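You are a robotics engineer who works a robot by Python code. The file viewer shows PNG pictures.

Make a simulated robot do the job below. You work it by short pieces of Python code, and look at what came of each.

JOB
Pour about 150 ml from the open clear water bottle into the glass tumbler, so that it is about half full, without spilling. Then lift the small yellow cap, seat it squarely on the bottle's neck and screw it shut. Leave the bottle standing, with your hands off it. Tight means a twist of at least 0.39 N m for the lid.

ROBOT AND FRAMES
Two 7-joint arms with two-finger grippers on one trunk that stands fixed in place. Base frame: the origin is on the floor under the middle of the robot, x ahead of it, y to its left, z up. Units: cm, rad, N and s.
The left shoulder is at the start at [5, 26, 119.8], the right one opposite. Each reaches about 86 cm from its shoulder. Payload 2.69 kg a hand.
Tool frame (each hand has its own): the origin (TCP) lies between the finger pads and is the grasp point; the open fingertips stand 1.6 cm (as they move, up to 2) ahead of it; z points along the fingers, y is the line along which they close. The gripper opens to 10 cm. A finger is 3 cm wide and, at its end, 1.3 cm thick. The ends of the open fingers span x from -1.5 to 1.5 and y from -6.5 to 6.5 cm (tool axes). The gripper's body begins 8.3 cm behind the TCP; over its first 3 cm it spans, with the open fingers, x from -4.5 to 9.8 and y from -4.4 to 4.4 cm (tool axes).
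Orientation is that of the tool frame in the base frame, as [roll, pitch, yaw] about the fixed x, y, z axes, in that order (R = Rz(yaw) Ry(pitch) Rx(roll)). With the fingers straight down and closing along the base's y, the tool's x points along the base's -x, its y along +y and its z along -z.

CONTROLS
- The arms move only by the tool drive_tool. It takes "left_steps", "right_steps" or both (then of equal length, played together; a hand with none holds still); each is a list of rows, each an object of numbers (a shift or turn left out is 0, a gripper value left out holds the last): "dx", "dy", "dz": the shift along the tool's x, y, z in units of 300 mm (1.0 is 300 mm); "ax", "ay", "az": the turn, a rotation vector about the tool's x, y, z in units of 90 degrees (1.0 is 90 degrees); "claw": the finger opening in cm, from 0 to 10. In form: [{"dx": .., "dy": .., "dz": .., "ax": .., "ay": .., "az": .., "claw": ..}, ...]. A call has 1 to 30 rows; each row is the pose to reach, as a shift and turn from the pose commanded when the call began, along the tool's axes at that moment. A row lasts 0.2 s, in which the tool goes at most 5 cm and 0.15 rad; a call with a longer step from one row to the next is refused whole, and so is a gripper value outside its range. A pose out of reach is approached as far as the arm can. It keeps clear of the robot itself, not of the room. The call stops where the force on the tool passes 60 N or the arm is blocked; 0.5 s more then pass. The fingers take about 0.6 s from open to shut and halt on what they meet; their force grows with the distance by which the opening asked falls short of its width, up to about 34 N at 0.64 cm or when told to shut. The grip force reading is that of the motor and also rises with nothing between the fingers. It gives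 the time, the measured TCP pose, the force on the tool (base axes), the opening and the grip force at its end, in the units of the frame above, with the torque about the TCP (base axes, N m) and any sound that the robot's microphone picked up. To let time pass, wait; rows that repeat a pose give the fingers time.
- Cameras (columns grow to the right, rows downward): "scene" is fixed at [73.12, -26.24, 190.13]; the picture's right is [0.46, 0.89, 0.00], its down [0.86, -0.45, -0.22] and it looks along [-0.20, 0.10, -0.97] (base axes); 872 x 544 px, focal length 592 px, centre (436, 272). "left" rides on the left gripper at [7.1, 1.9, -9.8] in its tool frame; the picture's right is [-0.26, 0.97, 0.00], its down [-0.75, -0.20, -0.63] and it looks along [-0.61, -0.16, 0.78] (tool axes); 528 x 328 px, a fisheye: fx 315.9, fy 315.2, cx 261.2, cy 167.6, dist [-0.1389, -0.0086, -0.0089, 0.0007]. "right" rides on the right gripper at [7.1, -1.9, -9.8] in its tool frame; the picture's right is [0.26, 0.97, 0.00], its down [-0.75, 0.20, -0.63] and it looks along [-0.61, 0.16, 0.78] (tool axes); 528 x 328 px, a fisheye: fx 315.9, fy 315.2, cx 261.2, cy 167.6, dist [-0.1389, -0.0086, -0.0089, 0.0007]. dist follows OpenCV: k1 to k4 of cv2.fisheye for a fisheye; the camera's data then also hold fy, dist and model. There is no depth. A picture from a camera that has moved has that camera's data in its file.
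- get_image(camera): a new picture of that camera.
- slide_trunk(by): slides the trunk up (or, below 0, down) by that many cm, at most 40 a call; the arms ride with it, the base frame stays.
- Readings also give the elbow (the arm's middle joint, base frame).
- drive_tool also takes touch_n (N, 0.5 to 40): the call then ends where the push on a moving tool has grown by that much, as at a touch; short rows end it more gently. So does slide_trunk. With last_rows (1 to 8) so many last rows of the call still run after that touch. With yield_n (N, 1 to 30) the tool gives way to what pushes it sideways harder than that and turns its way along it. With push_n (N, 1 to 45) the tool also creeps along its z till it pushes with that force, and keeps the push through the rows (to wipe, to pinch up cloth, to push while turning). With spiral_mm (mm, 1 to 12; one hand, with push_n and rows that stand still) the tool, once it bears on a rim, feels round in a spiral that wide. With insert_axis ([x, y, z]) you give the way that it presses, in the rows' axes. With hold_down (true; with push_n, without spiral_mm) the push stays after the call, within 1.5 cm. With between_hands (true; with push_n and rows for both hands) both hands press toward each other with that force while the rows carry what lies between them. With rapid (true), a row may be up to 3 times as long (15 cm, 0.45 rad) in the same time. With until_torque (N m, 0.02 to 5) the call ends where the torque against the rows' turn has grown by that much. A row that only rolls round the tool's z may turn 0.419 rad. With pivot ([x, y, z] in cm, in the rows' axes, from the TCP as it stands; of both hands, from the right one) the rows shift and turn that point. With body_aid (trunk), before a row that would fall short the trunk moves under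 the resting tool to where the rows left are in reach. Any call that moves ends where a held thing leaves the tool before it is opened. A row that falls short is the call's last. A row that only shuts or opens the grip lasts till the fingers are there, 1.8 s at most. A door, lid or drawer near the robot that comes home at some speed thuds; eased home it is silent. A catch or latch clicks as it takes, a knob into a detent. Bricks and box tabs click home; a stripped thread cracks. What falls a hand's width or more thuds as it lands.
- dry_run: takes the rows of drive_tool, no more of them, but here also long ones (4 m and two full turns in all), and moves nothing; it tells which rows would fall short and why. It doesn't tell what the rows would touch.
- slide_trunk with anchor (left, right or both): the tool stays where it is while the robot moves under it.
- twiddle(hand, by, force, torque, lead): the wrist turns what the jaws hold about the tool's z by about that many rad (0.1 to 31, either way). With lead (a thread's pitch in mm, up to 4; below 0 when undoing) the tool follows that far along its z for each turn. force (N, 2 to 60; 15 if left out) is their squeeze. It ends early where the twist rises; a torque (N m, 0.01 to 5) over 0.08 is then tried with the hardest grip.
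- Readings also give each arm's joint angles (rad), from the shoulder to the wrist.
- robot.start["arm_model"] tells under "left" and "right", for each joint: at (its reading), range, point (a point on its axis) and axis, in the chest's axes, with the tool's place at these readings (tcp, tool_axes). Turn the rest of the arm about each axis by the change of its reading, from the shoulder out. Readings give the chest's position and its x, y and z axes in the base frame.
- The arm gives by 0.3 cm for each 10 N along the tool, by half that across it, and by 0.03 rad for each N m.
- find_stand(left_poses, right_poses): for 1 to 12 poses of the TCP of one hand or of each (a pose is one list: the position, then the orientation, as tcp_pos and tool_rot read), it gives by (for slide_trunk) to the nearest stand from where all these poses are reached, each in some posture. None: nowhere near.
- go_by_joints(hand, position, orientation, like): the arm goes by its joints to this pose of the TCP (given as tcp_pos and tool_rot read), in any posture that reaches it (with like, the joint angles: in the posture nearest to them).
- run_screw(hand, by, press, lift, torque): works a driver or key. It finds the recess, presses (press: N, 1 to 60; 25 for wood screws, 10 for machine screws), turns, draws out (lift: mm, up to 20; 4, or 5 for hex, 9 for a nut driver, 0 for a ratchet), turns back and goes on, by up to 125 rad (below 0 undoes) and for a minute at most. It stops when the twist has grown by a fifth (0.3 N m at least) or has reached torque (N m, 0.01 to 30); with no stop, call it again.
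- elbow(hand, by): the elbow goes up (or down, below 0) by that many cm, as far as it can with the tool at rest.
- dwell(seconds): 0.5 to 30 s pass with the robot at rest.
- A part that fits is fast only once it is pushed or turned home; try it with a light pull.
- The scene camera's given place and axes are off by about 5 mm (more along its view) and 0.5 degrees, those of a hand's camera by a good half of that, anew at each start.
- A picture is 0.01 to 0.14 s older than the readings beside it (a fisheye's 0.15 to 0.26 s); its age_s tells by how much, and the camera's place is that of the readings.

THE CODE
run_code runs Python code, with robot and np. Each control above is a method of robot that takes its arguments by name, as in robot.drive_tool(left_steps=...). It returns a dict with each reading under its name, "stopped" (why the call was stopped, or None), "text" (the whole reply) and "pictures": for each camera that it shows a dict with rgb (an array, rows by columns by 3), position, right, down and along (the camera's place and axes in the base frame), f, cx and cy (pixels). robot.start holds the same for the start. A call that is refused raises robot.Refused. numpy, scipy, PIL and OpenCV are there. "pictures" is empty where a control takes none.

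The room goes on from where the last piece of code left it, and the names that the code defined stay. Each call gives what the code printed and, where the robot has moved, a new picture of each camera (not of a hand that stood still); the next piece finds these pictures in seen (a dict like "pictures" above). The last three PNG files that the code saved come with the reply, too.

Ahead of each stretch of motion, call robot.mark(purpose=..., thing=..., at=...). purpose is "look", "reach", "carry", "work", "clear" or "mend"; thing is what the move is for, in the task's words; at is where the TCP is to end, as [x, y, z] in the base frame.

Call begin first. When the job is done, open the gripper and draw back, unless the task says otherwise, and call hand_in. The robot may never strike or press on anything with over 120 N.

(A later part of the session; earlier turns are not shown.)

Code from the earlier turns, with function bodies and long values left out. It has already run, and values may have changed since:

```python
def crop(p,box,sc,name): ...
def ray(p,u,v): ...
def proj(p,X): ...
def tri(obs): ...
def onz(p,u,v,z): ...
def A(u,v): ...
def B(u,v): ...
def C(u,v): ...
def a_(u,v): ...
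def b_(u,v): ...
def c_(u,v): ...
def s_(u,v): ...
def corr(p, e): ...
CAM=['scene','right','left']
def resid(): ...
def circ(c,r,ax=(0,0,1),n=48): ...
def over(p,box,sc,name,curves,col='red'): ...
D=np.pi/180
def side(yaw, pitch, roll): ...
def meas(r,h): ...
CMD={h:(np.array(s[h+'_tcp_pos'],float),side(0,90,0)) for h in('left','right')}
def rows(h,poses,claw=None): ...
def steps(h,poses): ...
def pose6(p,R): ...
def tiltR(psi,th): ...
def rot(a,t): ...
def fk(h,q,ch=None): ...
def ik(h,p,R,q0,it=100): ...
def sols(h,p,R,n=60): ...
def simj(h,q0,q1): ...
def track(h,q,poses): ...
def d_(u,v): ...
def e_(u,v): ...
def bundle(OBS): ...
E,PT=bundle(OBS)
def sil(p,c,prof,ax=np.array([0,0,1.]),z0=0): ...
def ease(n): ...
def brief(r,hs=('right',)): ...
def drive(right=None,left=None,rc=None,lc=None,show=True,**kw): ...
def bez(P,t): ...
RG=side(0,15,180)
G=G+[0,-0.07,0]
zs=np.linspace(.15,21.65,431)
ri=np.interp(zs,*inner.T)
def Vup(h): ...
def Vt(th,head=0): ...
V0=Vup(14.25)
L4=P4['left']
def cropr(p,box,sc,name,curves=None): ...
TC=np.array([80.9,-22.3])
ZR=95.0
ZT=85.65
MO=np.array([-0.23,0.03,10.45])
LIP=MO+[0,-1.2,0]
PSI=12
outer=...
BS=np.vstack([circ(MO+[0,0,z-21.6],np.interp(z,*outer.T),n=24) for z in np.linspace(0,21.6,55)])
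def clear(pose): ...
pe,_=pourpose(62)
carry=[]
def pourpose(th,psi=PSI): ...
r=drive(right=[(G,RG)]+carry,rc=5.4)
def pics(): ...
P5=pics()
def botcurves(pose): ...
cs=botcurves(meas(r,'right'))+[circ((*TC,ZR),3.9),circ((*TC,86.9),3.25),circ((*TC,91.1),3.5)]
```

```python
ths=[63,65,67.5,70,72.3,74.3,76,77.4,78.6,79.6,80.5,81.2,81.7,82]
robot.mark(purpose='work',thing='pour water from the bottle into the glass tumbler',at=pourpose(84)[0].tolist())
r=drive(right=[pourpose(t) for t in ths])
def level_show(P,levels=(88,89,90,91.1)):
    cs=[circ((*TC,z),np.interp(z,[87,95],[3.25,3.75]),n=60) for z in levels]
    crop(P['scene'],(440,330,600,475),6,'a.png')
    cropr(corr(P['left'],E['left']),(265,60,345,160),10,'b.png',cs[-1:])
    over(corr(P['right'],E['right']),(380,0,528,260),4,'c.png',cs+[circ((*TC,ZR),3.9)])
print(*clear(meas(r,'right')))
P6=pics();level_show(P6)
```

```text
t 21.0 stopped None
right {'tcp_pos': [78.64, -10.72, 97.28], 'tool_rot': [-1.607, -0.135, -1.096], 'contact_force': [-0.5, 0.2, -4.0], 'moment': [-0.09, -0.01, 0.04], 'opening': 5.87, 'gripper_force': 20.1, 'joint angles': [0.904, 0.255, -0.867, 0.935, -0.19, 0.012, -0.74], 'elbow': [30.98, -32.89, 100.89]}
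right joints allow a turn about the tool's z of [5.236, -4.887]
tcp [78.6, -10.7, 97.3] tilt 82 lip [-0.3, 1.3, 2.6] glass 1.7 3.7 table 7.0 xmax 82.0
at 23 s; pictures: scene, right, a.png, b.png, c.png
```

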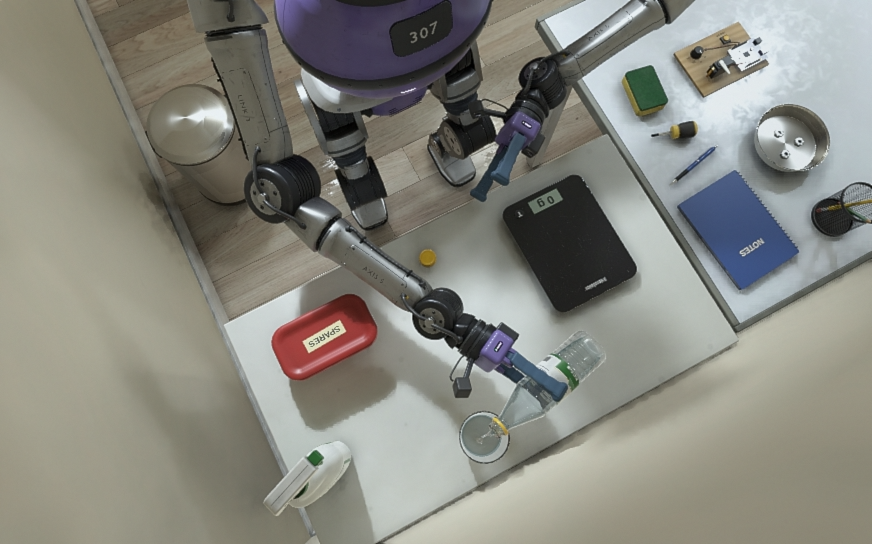

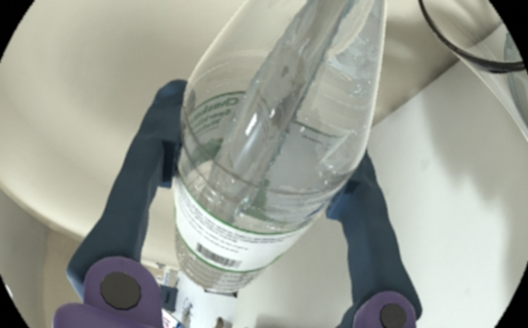

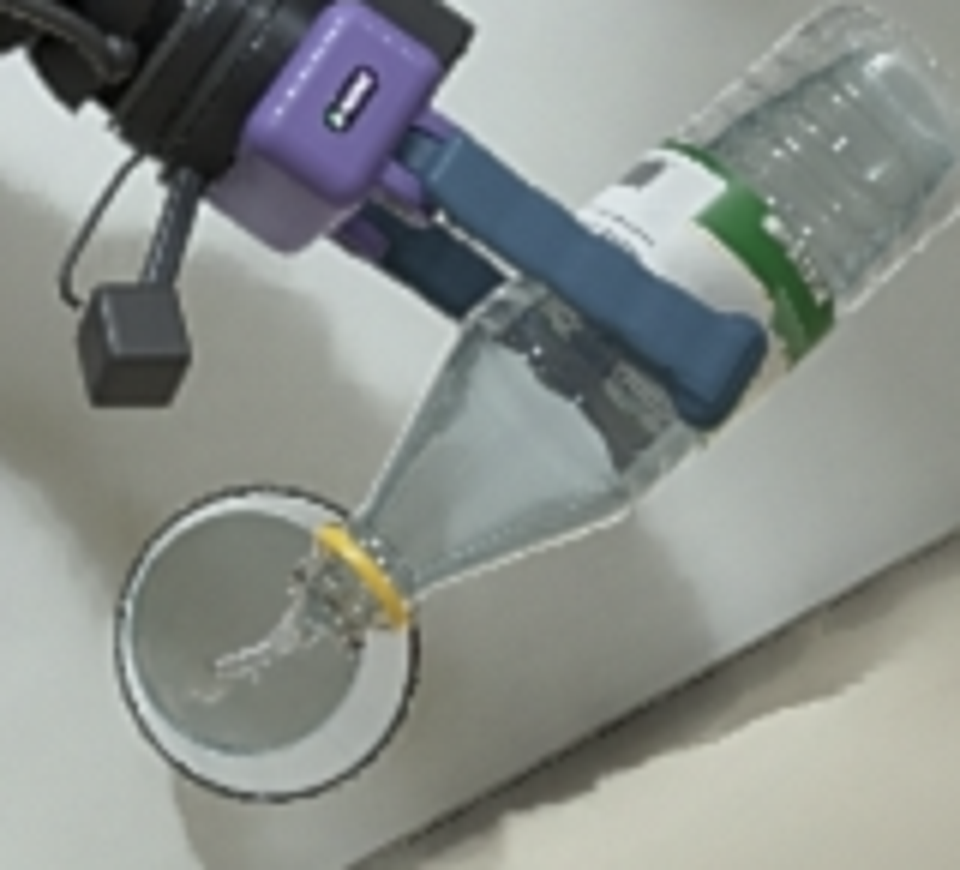

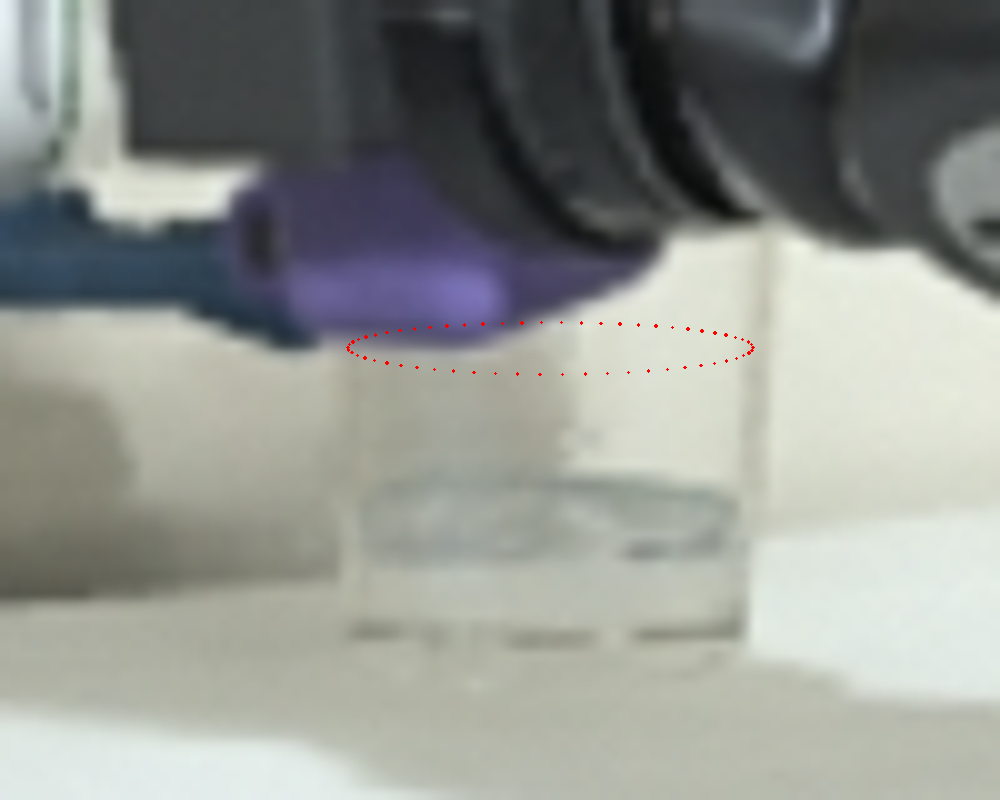

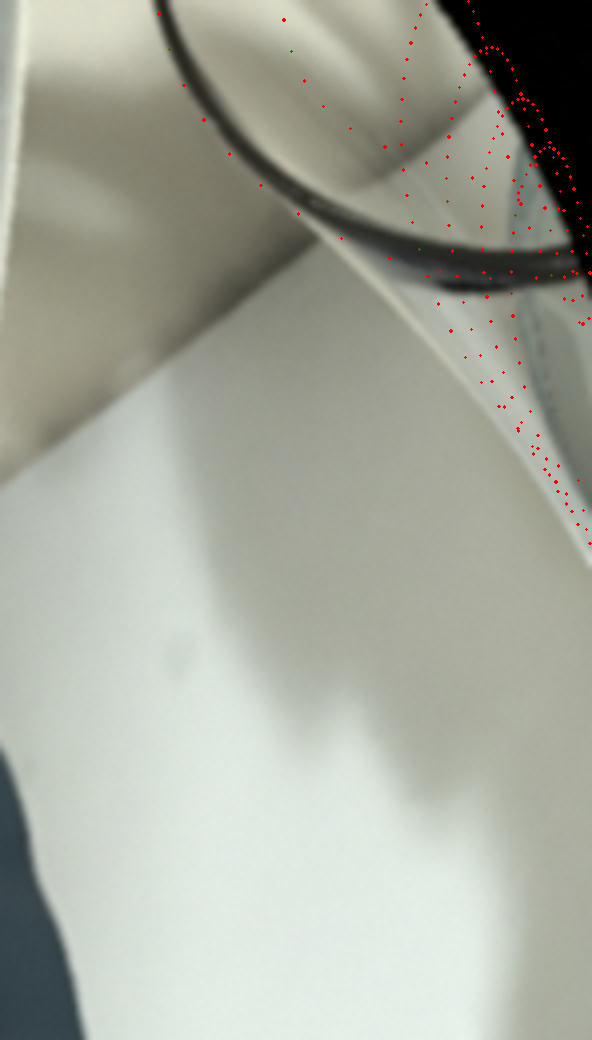

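```python
r=drive(right=[pourpose(t) for t in (82.3,82.7,83.1,83.5,83.8,84.1,84.3,84.5)])
P7=pics();level_show(P7)
```

```text
t 27.7 stopped None
right {'tcp_pos': [78.71, -10.77, 97.66], 'tool_rot': [-1.593, -0.098, -1.1], 'contact_force': [0.3, 0.0, -3.4], 'moment': [-0.06, -0.04, 0.02], 'opening': 5.87, 'gripper_force': 20.5, 'joint angles': [0.895, 0.253, -0.848, 0.941, -0.18, 0.019, -0.728], 'elbow': [31.21, -32.88, 100.62]}
right joints allow a turn about the tool's z of [5.236, -3.491]
at 30 s; pictures: scene, right, a.png, b.png, c.png
```

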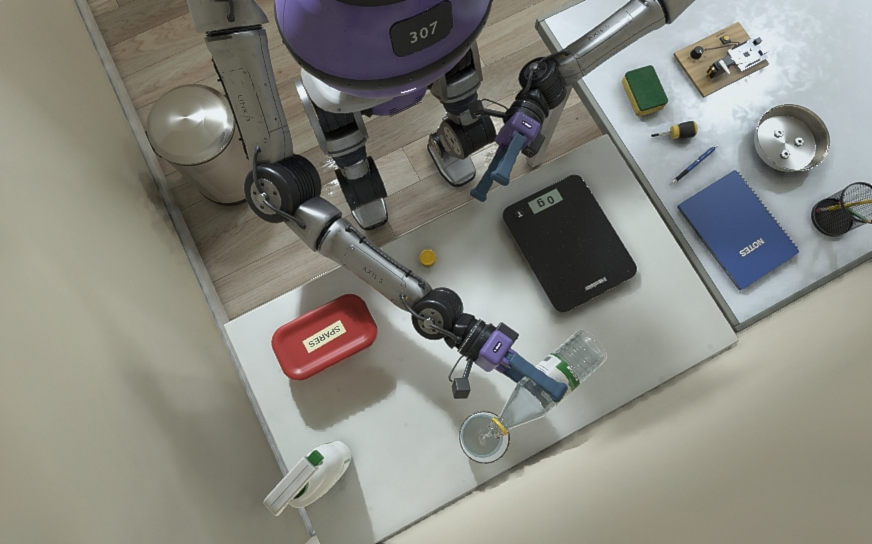

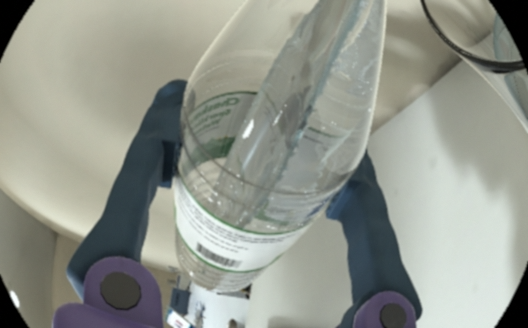

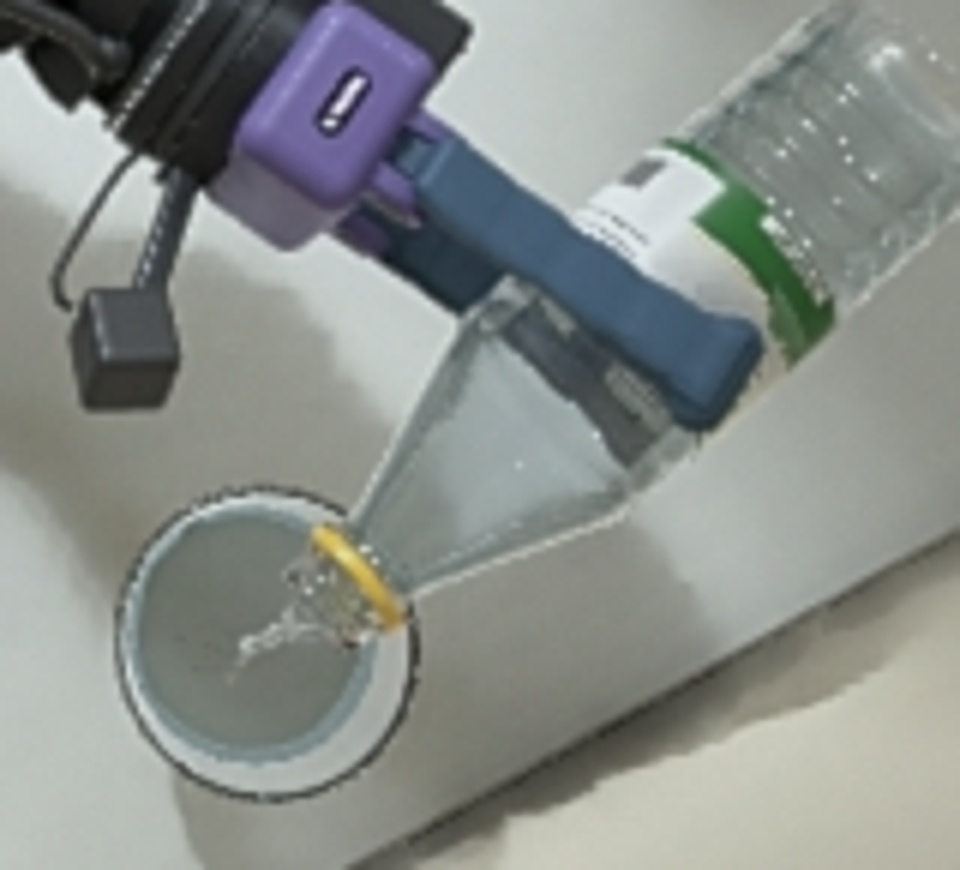

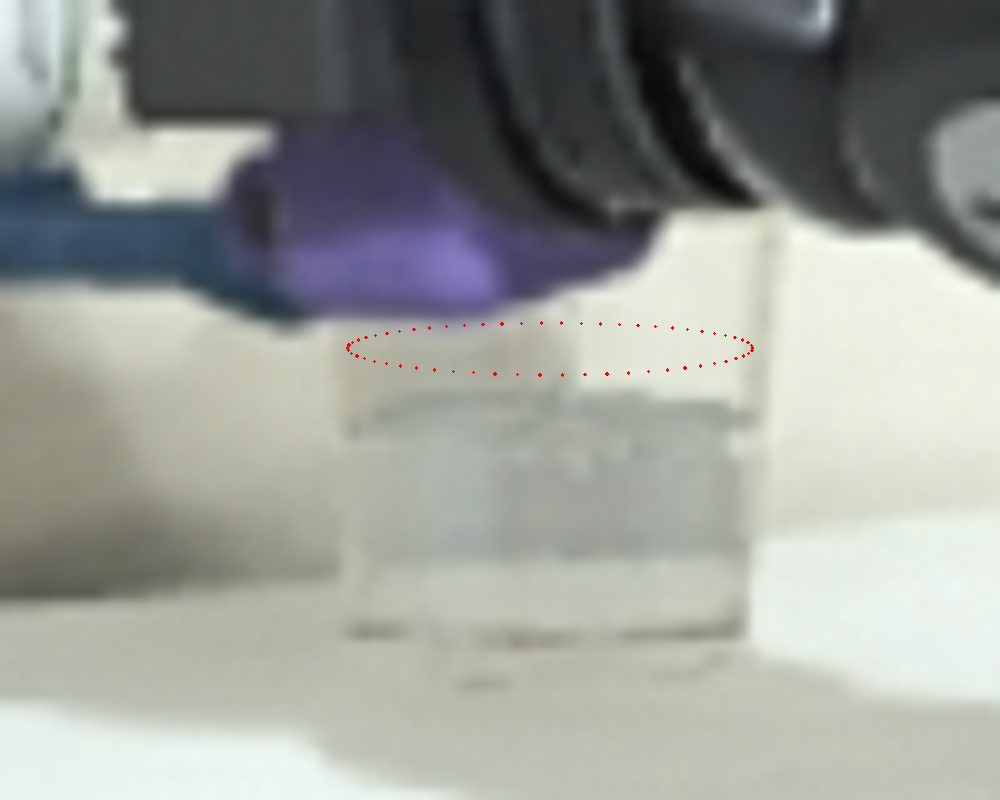

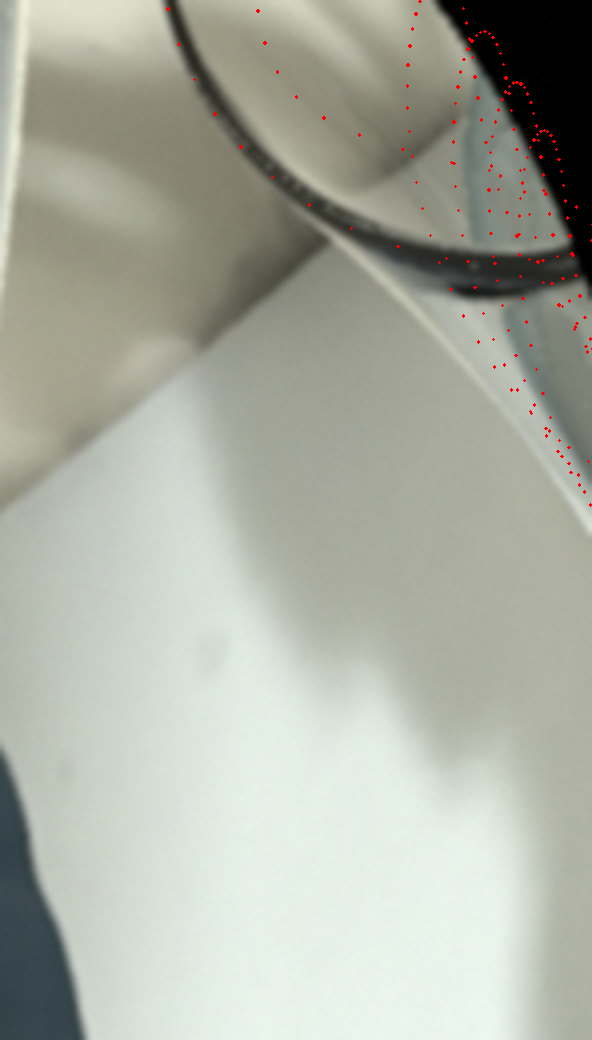

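```python
def edge(p):
    g=p['rgb'][90:98,:,0].astype(float).mean(0)
    ref=L4['rgb'][90:98,:,0].astype(float).mean(0)
    lo=np.median(g[309:314]);hi=g[289:296].max();m=(lo+hi)/2
    for u in range(308,289,-1):
        if g[u]>m and g[u-1]>m and g[u-2]>m-5: return u+(g[u]-m)/max(g[u]-g[u+1],1e-3)
    return 290
print('before',edge(P6['left']),edge(P7['left']))
r=drive(right=[pourpose(t) for t in (84.8,85.2,85.6,85.9)],show=False);print(r['t'])
log=[]
for i in range(12):
    p=robot.get_image(camera='left')['pictures']['left'];e_=edge(p);log.append((e_,p))
    if e_<=295.8:break
r=drive(right=[pourpose(t) for t in (84,80.5,76.5,73,71,70)])
print([round(x[0],2) for x in log])
P8=pics();level_show(P8);print(edge(P8['left']))
```

```text
before 301.6666666666667 303.8662790697674
33.9
t 41.0 stopped None
right {'tcp_pos': [78.75, -11.09, 95.64], 'tool_rot': [-1.665, -0.334, -1.083], 'contact_force': [-0.5, 0.2, -3.9], 'moment': [-0.1, -0.01, 0.01], 'opening': 5.81, 'gripper_force': 19.5, 'joint angles': [0.923, 0.272, -0.937, 0.923, -0.267, -0.023, -0.805], 'elbow': [31.31, -33.11, 101.11]}
right joints allow a turn about the tool's z of [6.109, -4.189]
[np.float64(300.0), np.float64(298.7), np.float64(297.39), np.float64(297.38), np.float64(297.13), np.float64(297.05), np.float64(297.09), np.float64(297.17), np.float64(295.55)]
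346.5
at 41 s; pictures: scene, right, a.png, b.png, c.png
```

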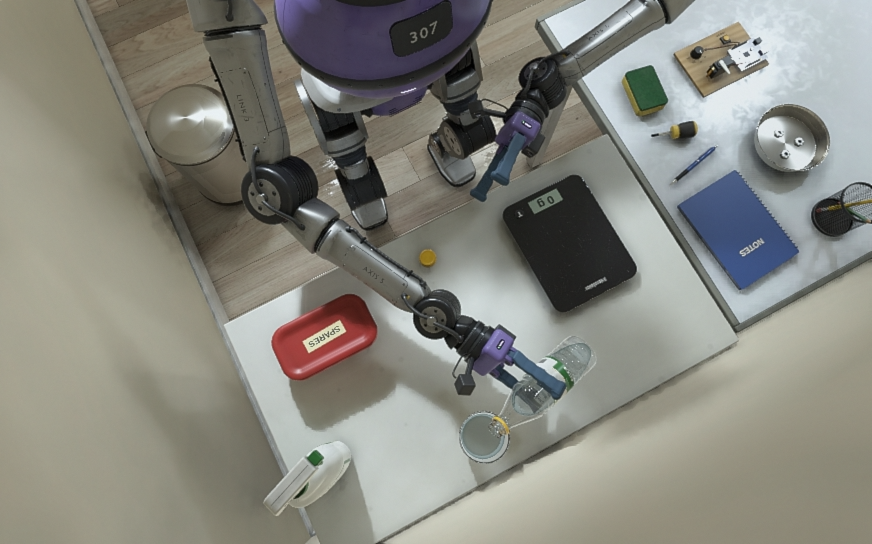

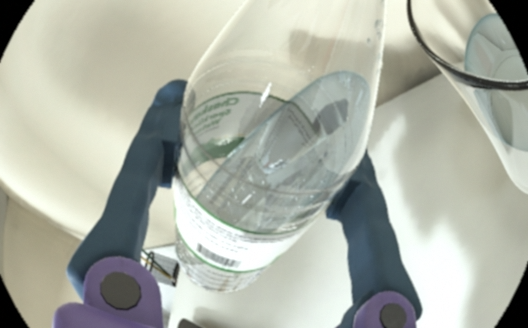

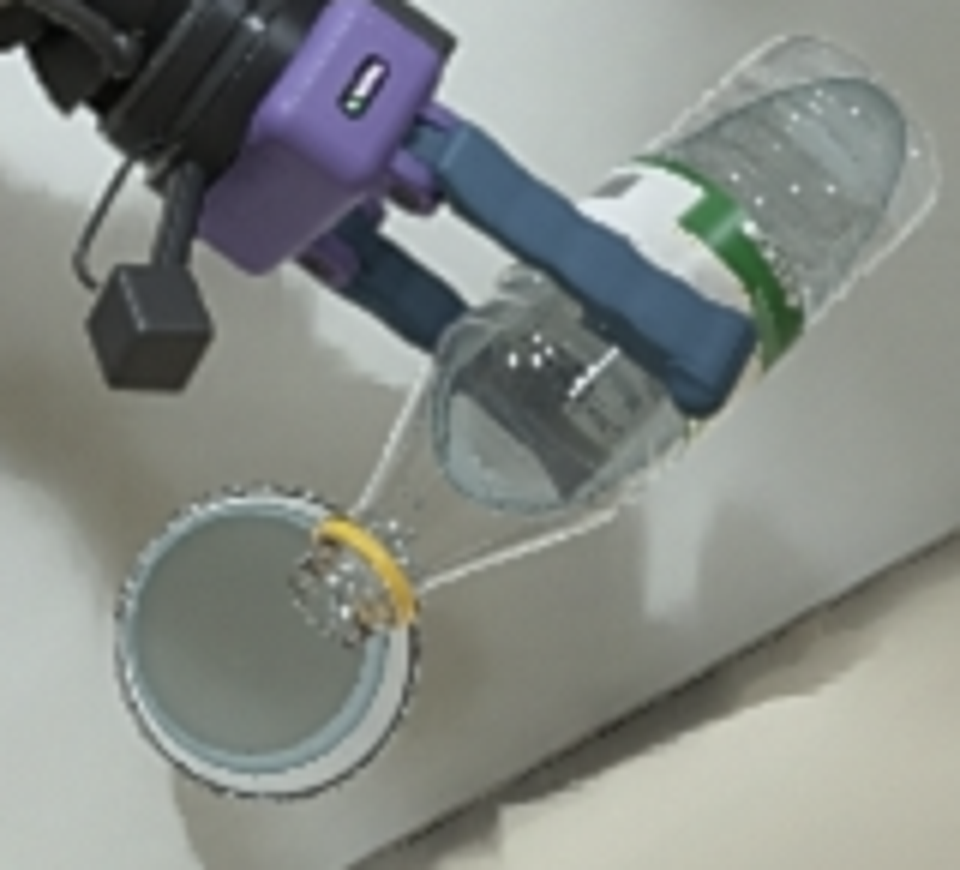

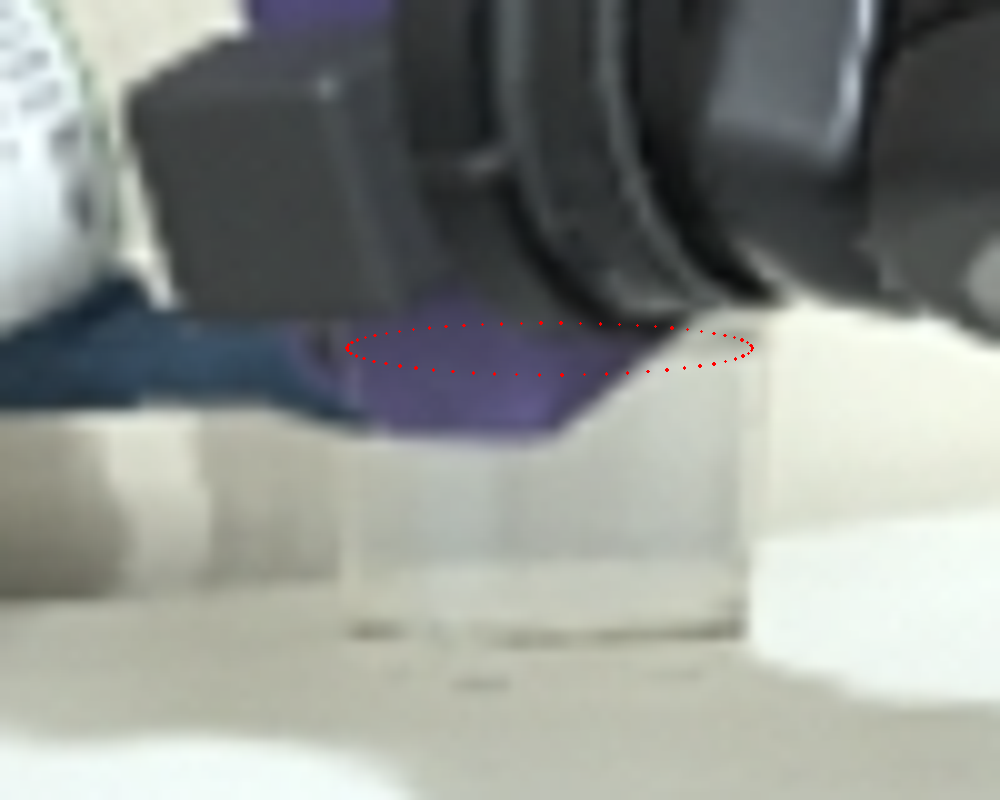

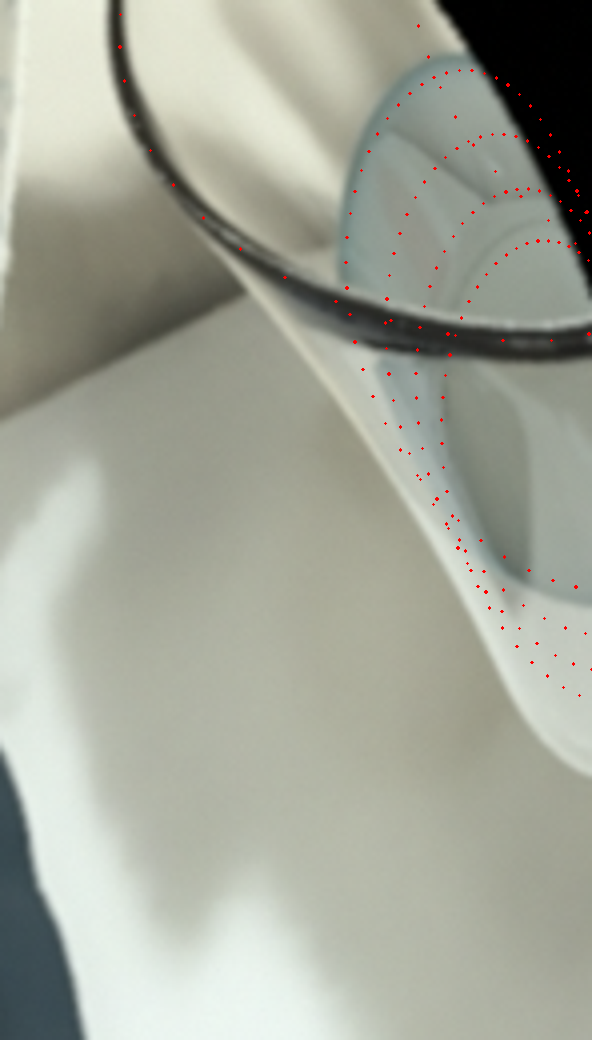

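```python
from scipy.optimize import brentq
def surf(pose,V):
    p,R=pose;T=R*RG.inv();th=np.degrees(np.arccos(T.apply([0,0,1])[2]))
    hd=brentq(lambda h:Vt(th,h)-V,-15,5);t=th*D;lv=21.65*np.cos(t)-1.1*np.sin(t)+hd
    w=(lv-zs*np.cos(t))/np.sin(t);ok=np.where(np.abs(w)<ri)[0];ok=np.r_[ok[::5],ok[-1]]
    x=np.sqrt(ri[ok]**2-w[ok]**2)
    return p+T.apply(MO+np.r_[np.c_[x,w[ok],zs[ok]-21.65],np.c_[-x,w[ok],zs[ok]-21.65]])
ps_=meas(r,'right')
cs=[surf(ps_,V0-v) for v in(130,150,170)]
over(corr(P8['scene'],E['scene']),(495,330,605,430),9,'a.png',cs)
over(corr(P8['right'],E['right']),(170,40,400,260),4,'c.png',cs)
cropr(corr(log[-1][1],E['left']),(265,60,345,160),10,'b.png',[circ((*TC,91.1),3.5)])
```

```text
at 41 s; pictures: a.png, c.png, b.png
```

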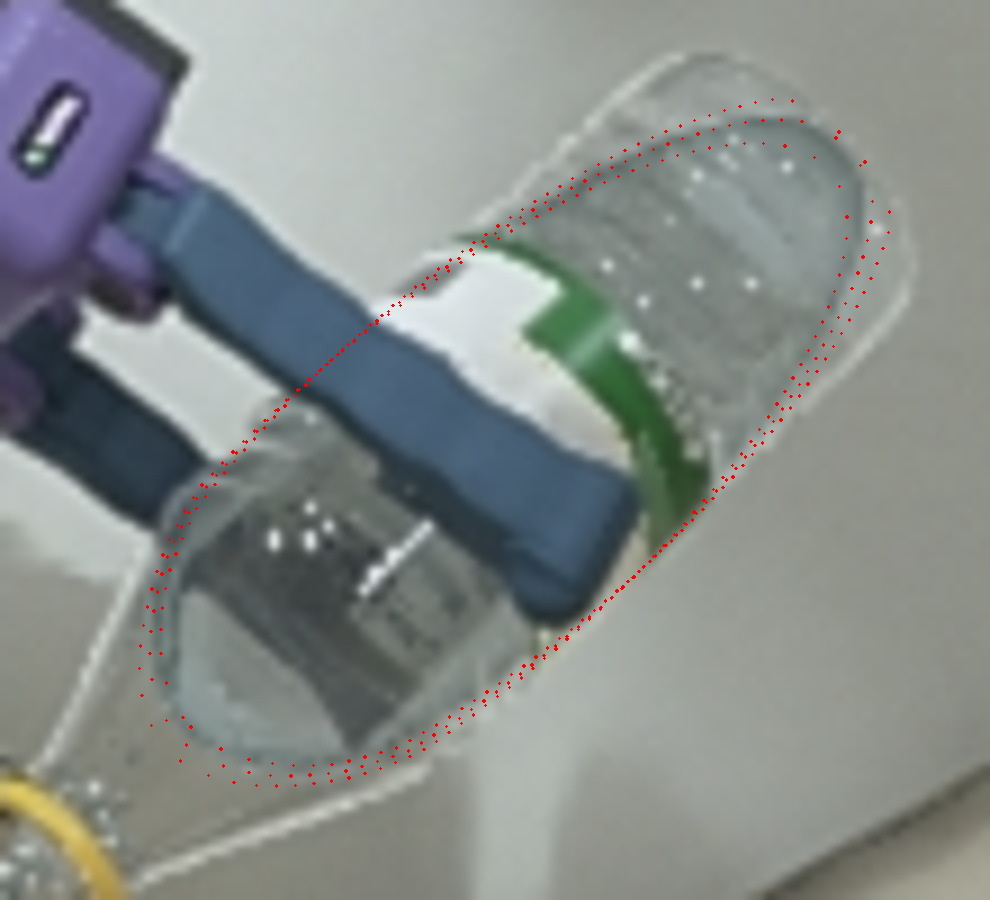

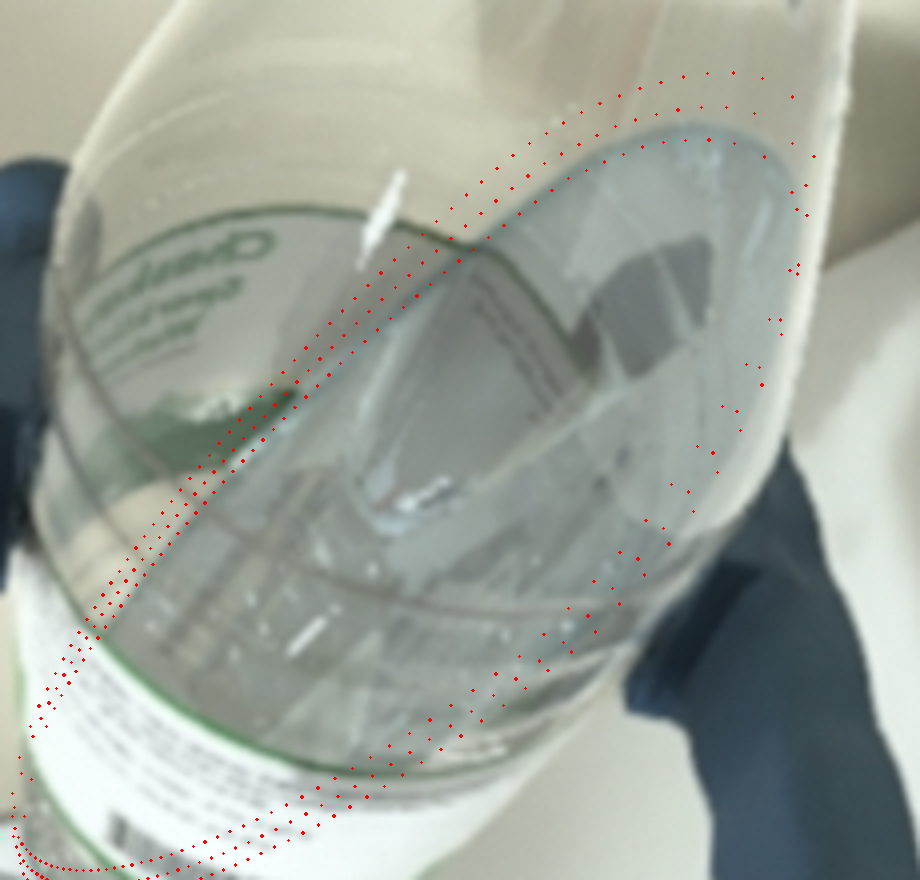

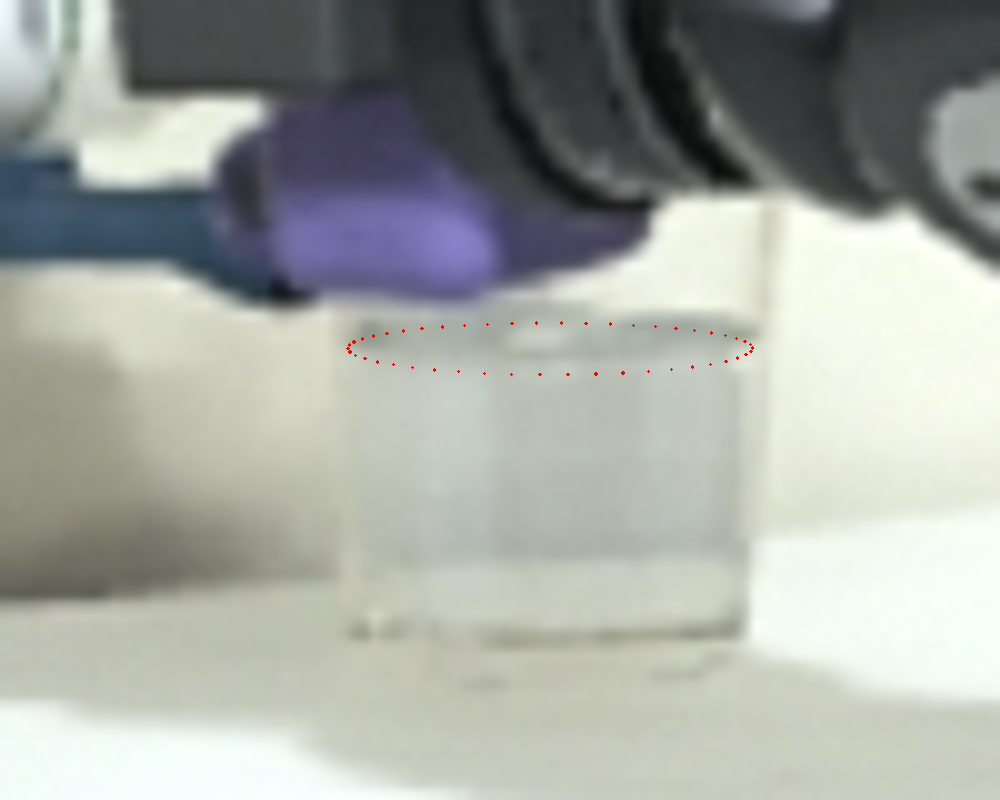

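```python
BP=np.array([63.8,-26.9])
lp=[((49,-10,96.5),side(-49,4,222)),((55,-19,95),side(-42,8,185)),((*(BP+[.2,-.2]),94),side(-42,10,180))]
print(robot.dry_run(left_steps=rows('left',lp))['text'])
YS=-8
TS=tiltR(YS,0);GS=np.r_[BP,G[2]]-TS.apply(MO*[1,1,0]);print(GS)
p70=CMD['right'][0]
back=[]
for t in ease(20):
    th=70*np.clip((.8-t)/.8,0,1)**1.2
    back.append((bez([p70,(77.5,-11.5,97.8),(66,-13,99.5),GS+[0,0.5,5.5],GS+[0,0,.7]],t),tiltR(PSI+(YS-PSI)*t,th)*RG))
print(steps('right',back))
for q in back[::2]+back[-1:]:print(*clear(q))
rp=back[::3]+[(GS,TS*RG),((57,-25.9,98.5),side(-8,20,180)),((51,-21,99),side(-8,55,190)),((49.1,-16.1,93),side(0,90,210)),((49.1,-16.1,87.7),side(0,90,210)),((52,-18,108),side(0,90,210)),((*BP,111),side(0,90,210)),((*BP,108),side(0,90,210)),((*BP,108),side(0,90,330))]
print(robot.dry_run(right_steps=rows('right',rp))['text'])
_=track('right',r['right_joint angles'],rp)
```

```text
left hand would fall short: row 2, 3 (row 2: the arm would meet the other arm; short by 2.5 cm and 0.157 rad; the last pose is in reach with the trunk moved by -15.0 cm; with body_aid the robot looks for a place from which the rows are in reach)
[ 64.02358646 -26.96171786  96.7       ]
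(np.float64(2.3408680734910106), 0.12023985811196174)
tcp [78.7, -11.1, 95.7] tilt 69 lip [-0.3, 1.2, 3.3] glass 1.4 4.0 table 3.4 xmax 82.1
tcp [78.2, -11.2, 96.1] tilt 64 lip [-1.0, 1.3, 4.7] glass 2.3 4.0 table 3.0 xmax 81.6
tcp [76.8, -11.7, 96.9] tilt 54 lip [-3.0, 1.6, 7.1] glass 3.5 3.6 table 2.5 xmax 80.0
tcp [74.1, -12.8, 97.9] tilt 42 lip [-6.2, 1.7, 10.0] glass 4.9 3.1 table 2.1 xmax 77.2
tcp [70.7, -15.1, 98.9] tilt 28 lip [-10.1, 1.2, 12.6] glass 6.3 5.0 table 2.2 xmax 73.8
tcp [67.6, -18.5, 99.7] tilt 15 lip [-13.5, -0.1, 14.5] glass 7.3 8.0 table 2.6 xmax 70.6
tcp [65.5, -22.2, 99.9] tilt 5 lip [-15.7, -1.9, 15.3] glass 8.5 11.1 table 3.0 xmax 68.5
tcp [64.4, -25.1, 99.4] tilt 0 lip [-16.8, -4.0, 14.9] glass 9.8 11.0 table 2.6 xmax 67.4
tcp [64.1, -26.6, 98.4] tilt 0 lip [-17.2, -5.4, 13.9] glass 10.4 11.0 table 1.6 xmax 67.1
tcp [64.0, -26.9, 97.5] tilt 0 lip [-17.3, -5.8, 13.0] glass 10.6 10.6 table 0.7 xmax 67.0
tcp [64.0, -27.0, 97.4] tilt 0 lip [-17.3, -5.8, 12.9] glass 10.6 10.6 table 0.6 xmax 67.0
every row is in reach
[ 78.7 -11.1  95.7] [ 0.93  0.27 -0.94  0.93 -0.27 -0.03 -0.81] 0.0 [ 31. -33. 101.]
[ 77.7 -11.4  96.5] [ 0.96  0.35 -1.07  1.06 -0.28 -0.2  -0.84] 0.0 [ 32. -36. 103.]
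[ 74.1 -12.8  97.9] [ 1.07  0.5  -1.32  1.34 -0.21 -0.52 -0.97] 0.0 [ 31. -40. 106.]
[ 69.1 -16.7  99.4] [ 1.18  0.66 -1.49  1.63 -0.12 -0.84 -1.21] 0.0 [ 30. -45. 109.]
[ 65.5 -22.2  99.9] [ 1.24  0.79 -1.59  1.81 -0.09 -1.04 -1.42] 0.0 [ 28. -48. 112.]
[ 64.2 -26.   98.9] [ 1.23  0.85 -1.62  1.84 -0.12 -1.09 -1.45] 0.0 [ 27. -50. 112.]
[ 64.  -26.9  97.5] [ 1.2   0.85 -1.62  1.83 -0.15 -1.11 -1.42] 0.0 [ 27. -50. 111.]
[ 64.  -27.   96.7] [ 1.19  0.85 -1.63  1.81 -0.17 -1.11 -1.4 ] 0.0 [ 27. -49. 111.]
[ 57.  -25.9  98.5] [ 1.21  0.94 -1.62  2.09 -0.05 -1.28 -1.47] 0.0 [ 25. -52. 112.]
[ 51 -21  99] [ 1.34  0.84 -1.44  2.12  0.82 -1.51 -1.56] 0.0 [ 28. -49. 115.]
[ 49.1 -16.1  93. ] [ 1.28  0.61 -1.38  1.71  1.34 -1.63 -1.54] 0.0 [ 32. -43. 112.]
[ 49.1 -16.1  87.7] [ 1.2   0.6  -1.42  1.67  1.26 -1.54 -1.57] 0.0 [ 32. -43. 110.]
[ 52 -18 108] [ 1.53  0.58 -1.25  1.59  1.54 -1.87 -1.62] 0.0 [ 34. -43. 119.]
[ 63.8 -26.9 111. ] [ 1.64  0.45 -1.28  0.93  1.43 -1.86 -2.16] 0.0 [ 35. -39. 123.]
[ 63.8 -26.9 108. ] [ 1.59  0.47 -1.29  0.96  1.42 -1.82 -2.14] 0.0 [ 35. -39. 121.]
[ 63.8 -26.9 108. ] [ 1.56  0.46 -1.21  0.96  1.35 -1.85 -0.06] 0.0 [ 35. -39. 120.]
at 41 s; pictures: scene
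```

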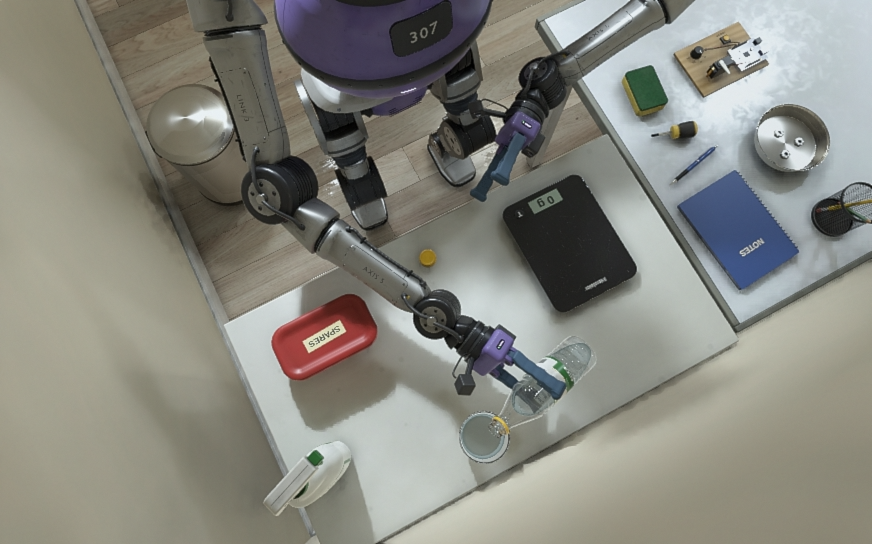

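```python
LH=np.r_[BP+[.15,-.15],95.5]
lp=[((49,-10,97),side(-49,4,222)),((55,-19,96),side(-42,8,185)),(LH,side(-42,10,180))]
rr_=rp[:-2]+[rp[-3]]*3+rp[-2:]
ll_=[CMD['left']]*(len(rp)-2)+lp+[lp[-1]]*2
txt=robot.dry_run(right_steps=rows('right',rr_),left_steps=rows('left',ll_))['text'];print(txt)
if 'every row' in txt:
    robot.mark(purpose='carry',thing='water bottle, back onto the table',at=GS.tolist())
    r=drive(right=back+[(GS+[0,0,z],TS*RG) for z in(.45,.2,0.03)])
```

```text
every row is in reach
t 46.0 stopped None
right {'tcp_pos': [64.06, -27.02, 96.6], 'tool_rot': [-3.135, -1.31, -0.142], 'contact_force': [0.0, 0.7, -2.0], 'moment': [0.0, -0.02, 0.01], 'opening': 5.81, 'gripper_force': 19.2, 'joint angles': [1.134, 0.85, -1.553, 1.813, -0.18, -1.101, -1.442], 'elbow': [26.17, -49.49, 109.87]}
right joints allow a turn about the tool's z of [4.887, -2.269]
at 46 s; pictures: scene, right
```

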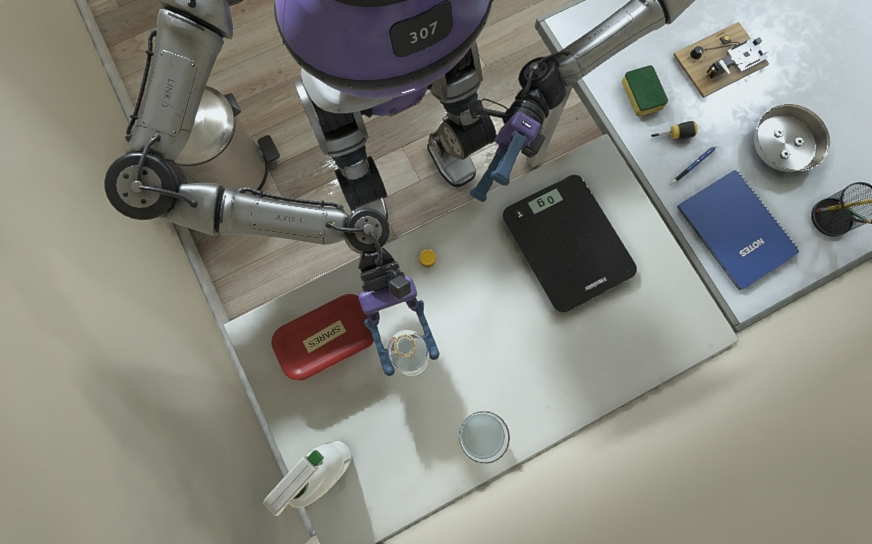

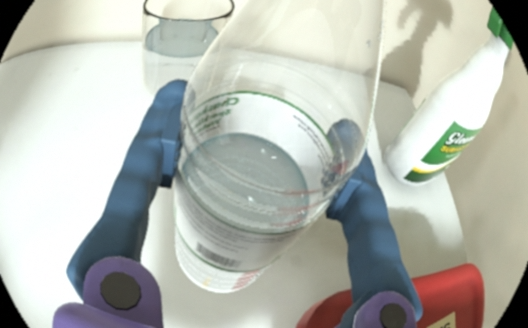

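```python
P9=pics()
crop(P9['scene'],(370,320,570,490),5,'a.png')
cropr(corr(P9['left'],E['left']),(265,60,345,160),10,'b.png')
over(corr(P9['right'],E['right']),(120,0,400,300),4,'c.png',[circ((*TC,91.3),3.5),circ((*TC,ZR),3.9),circ((*BP,94.7),3.1)])
```

```text
at 46 s; pictures: a.png, b.png, c.png
```

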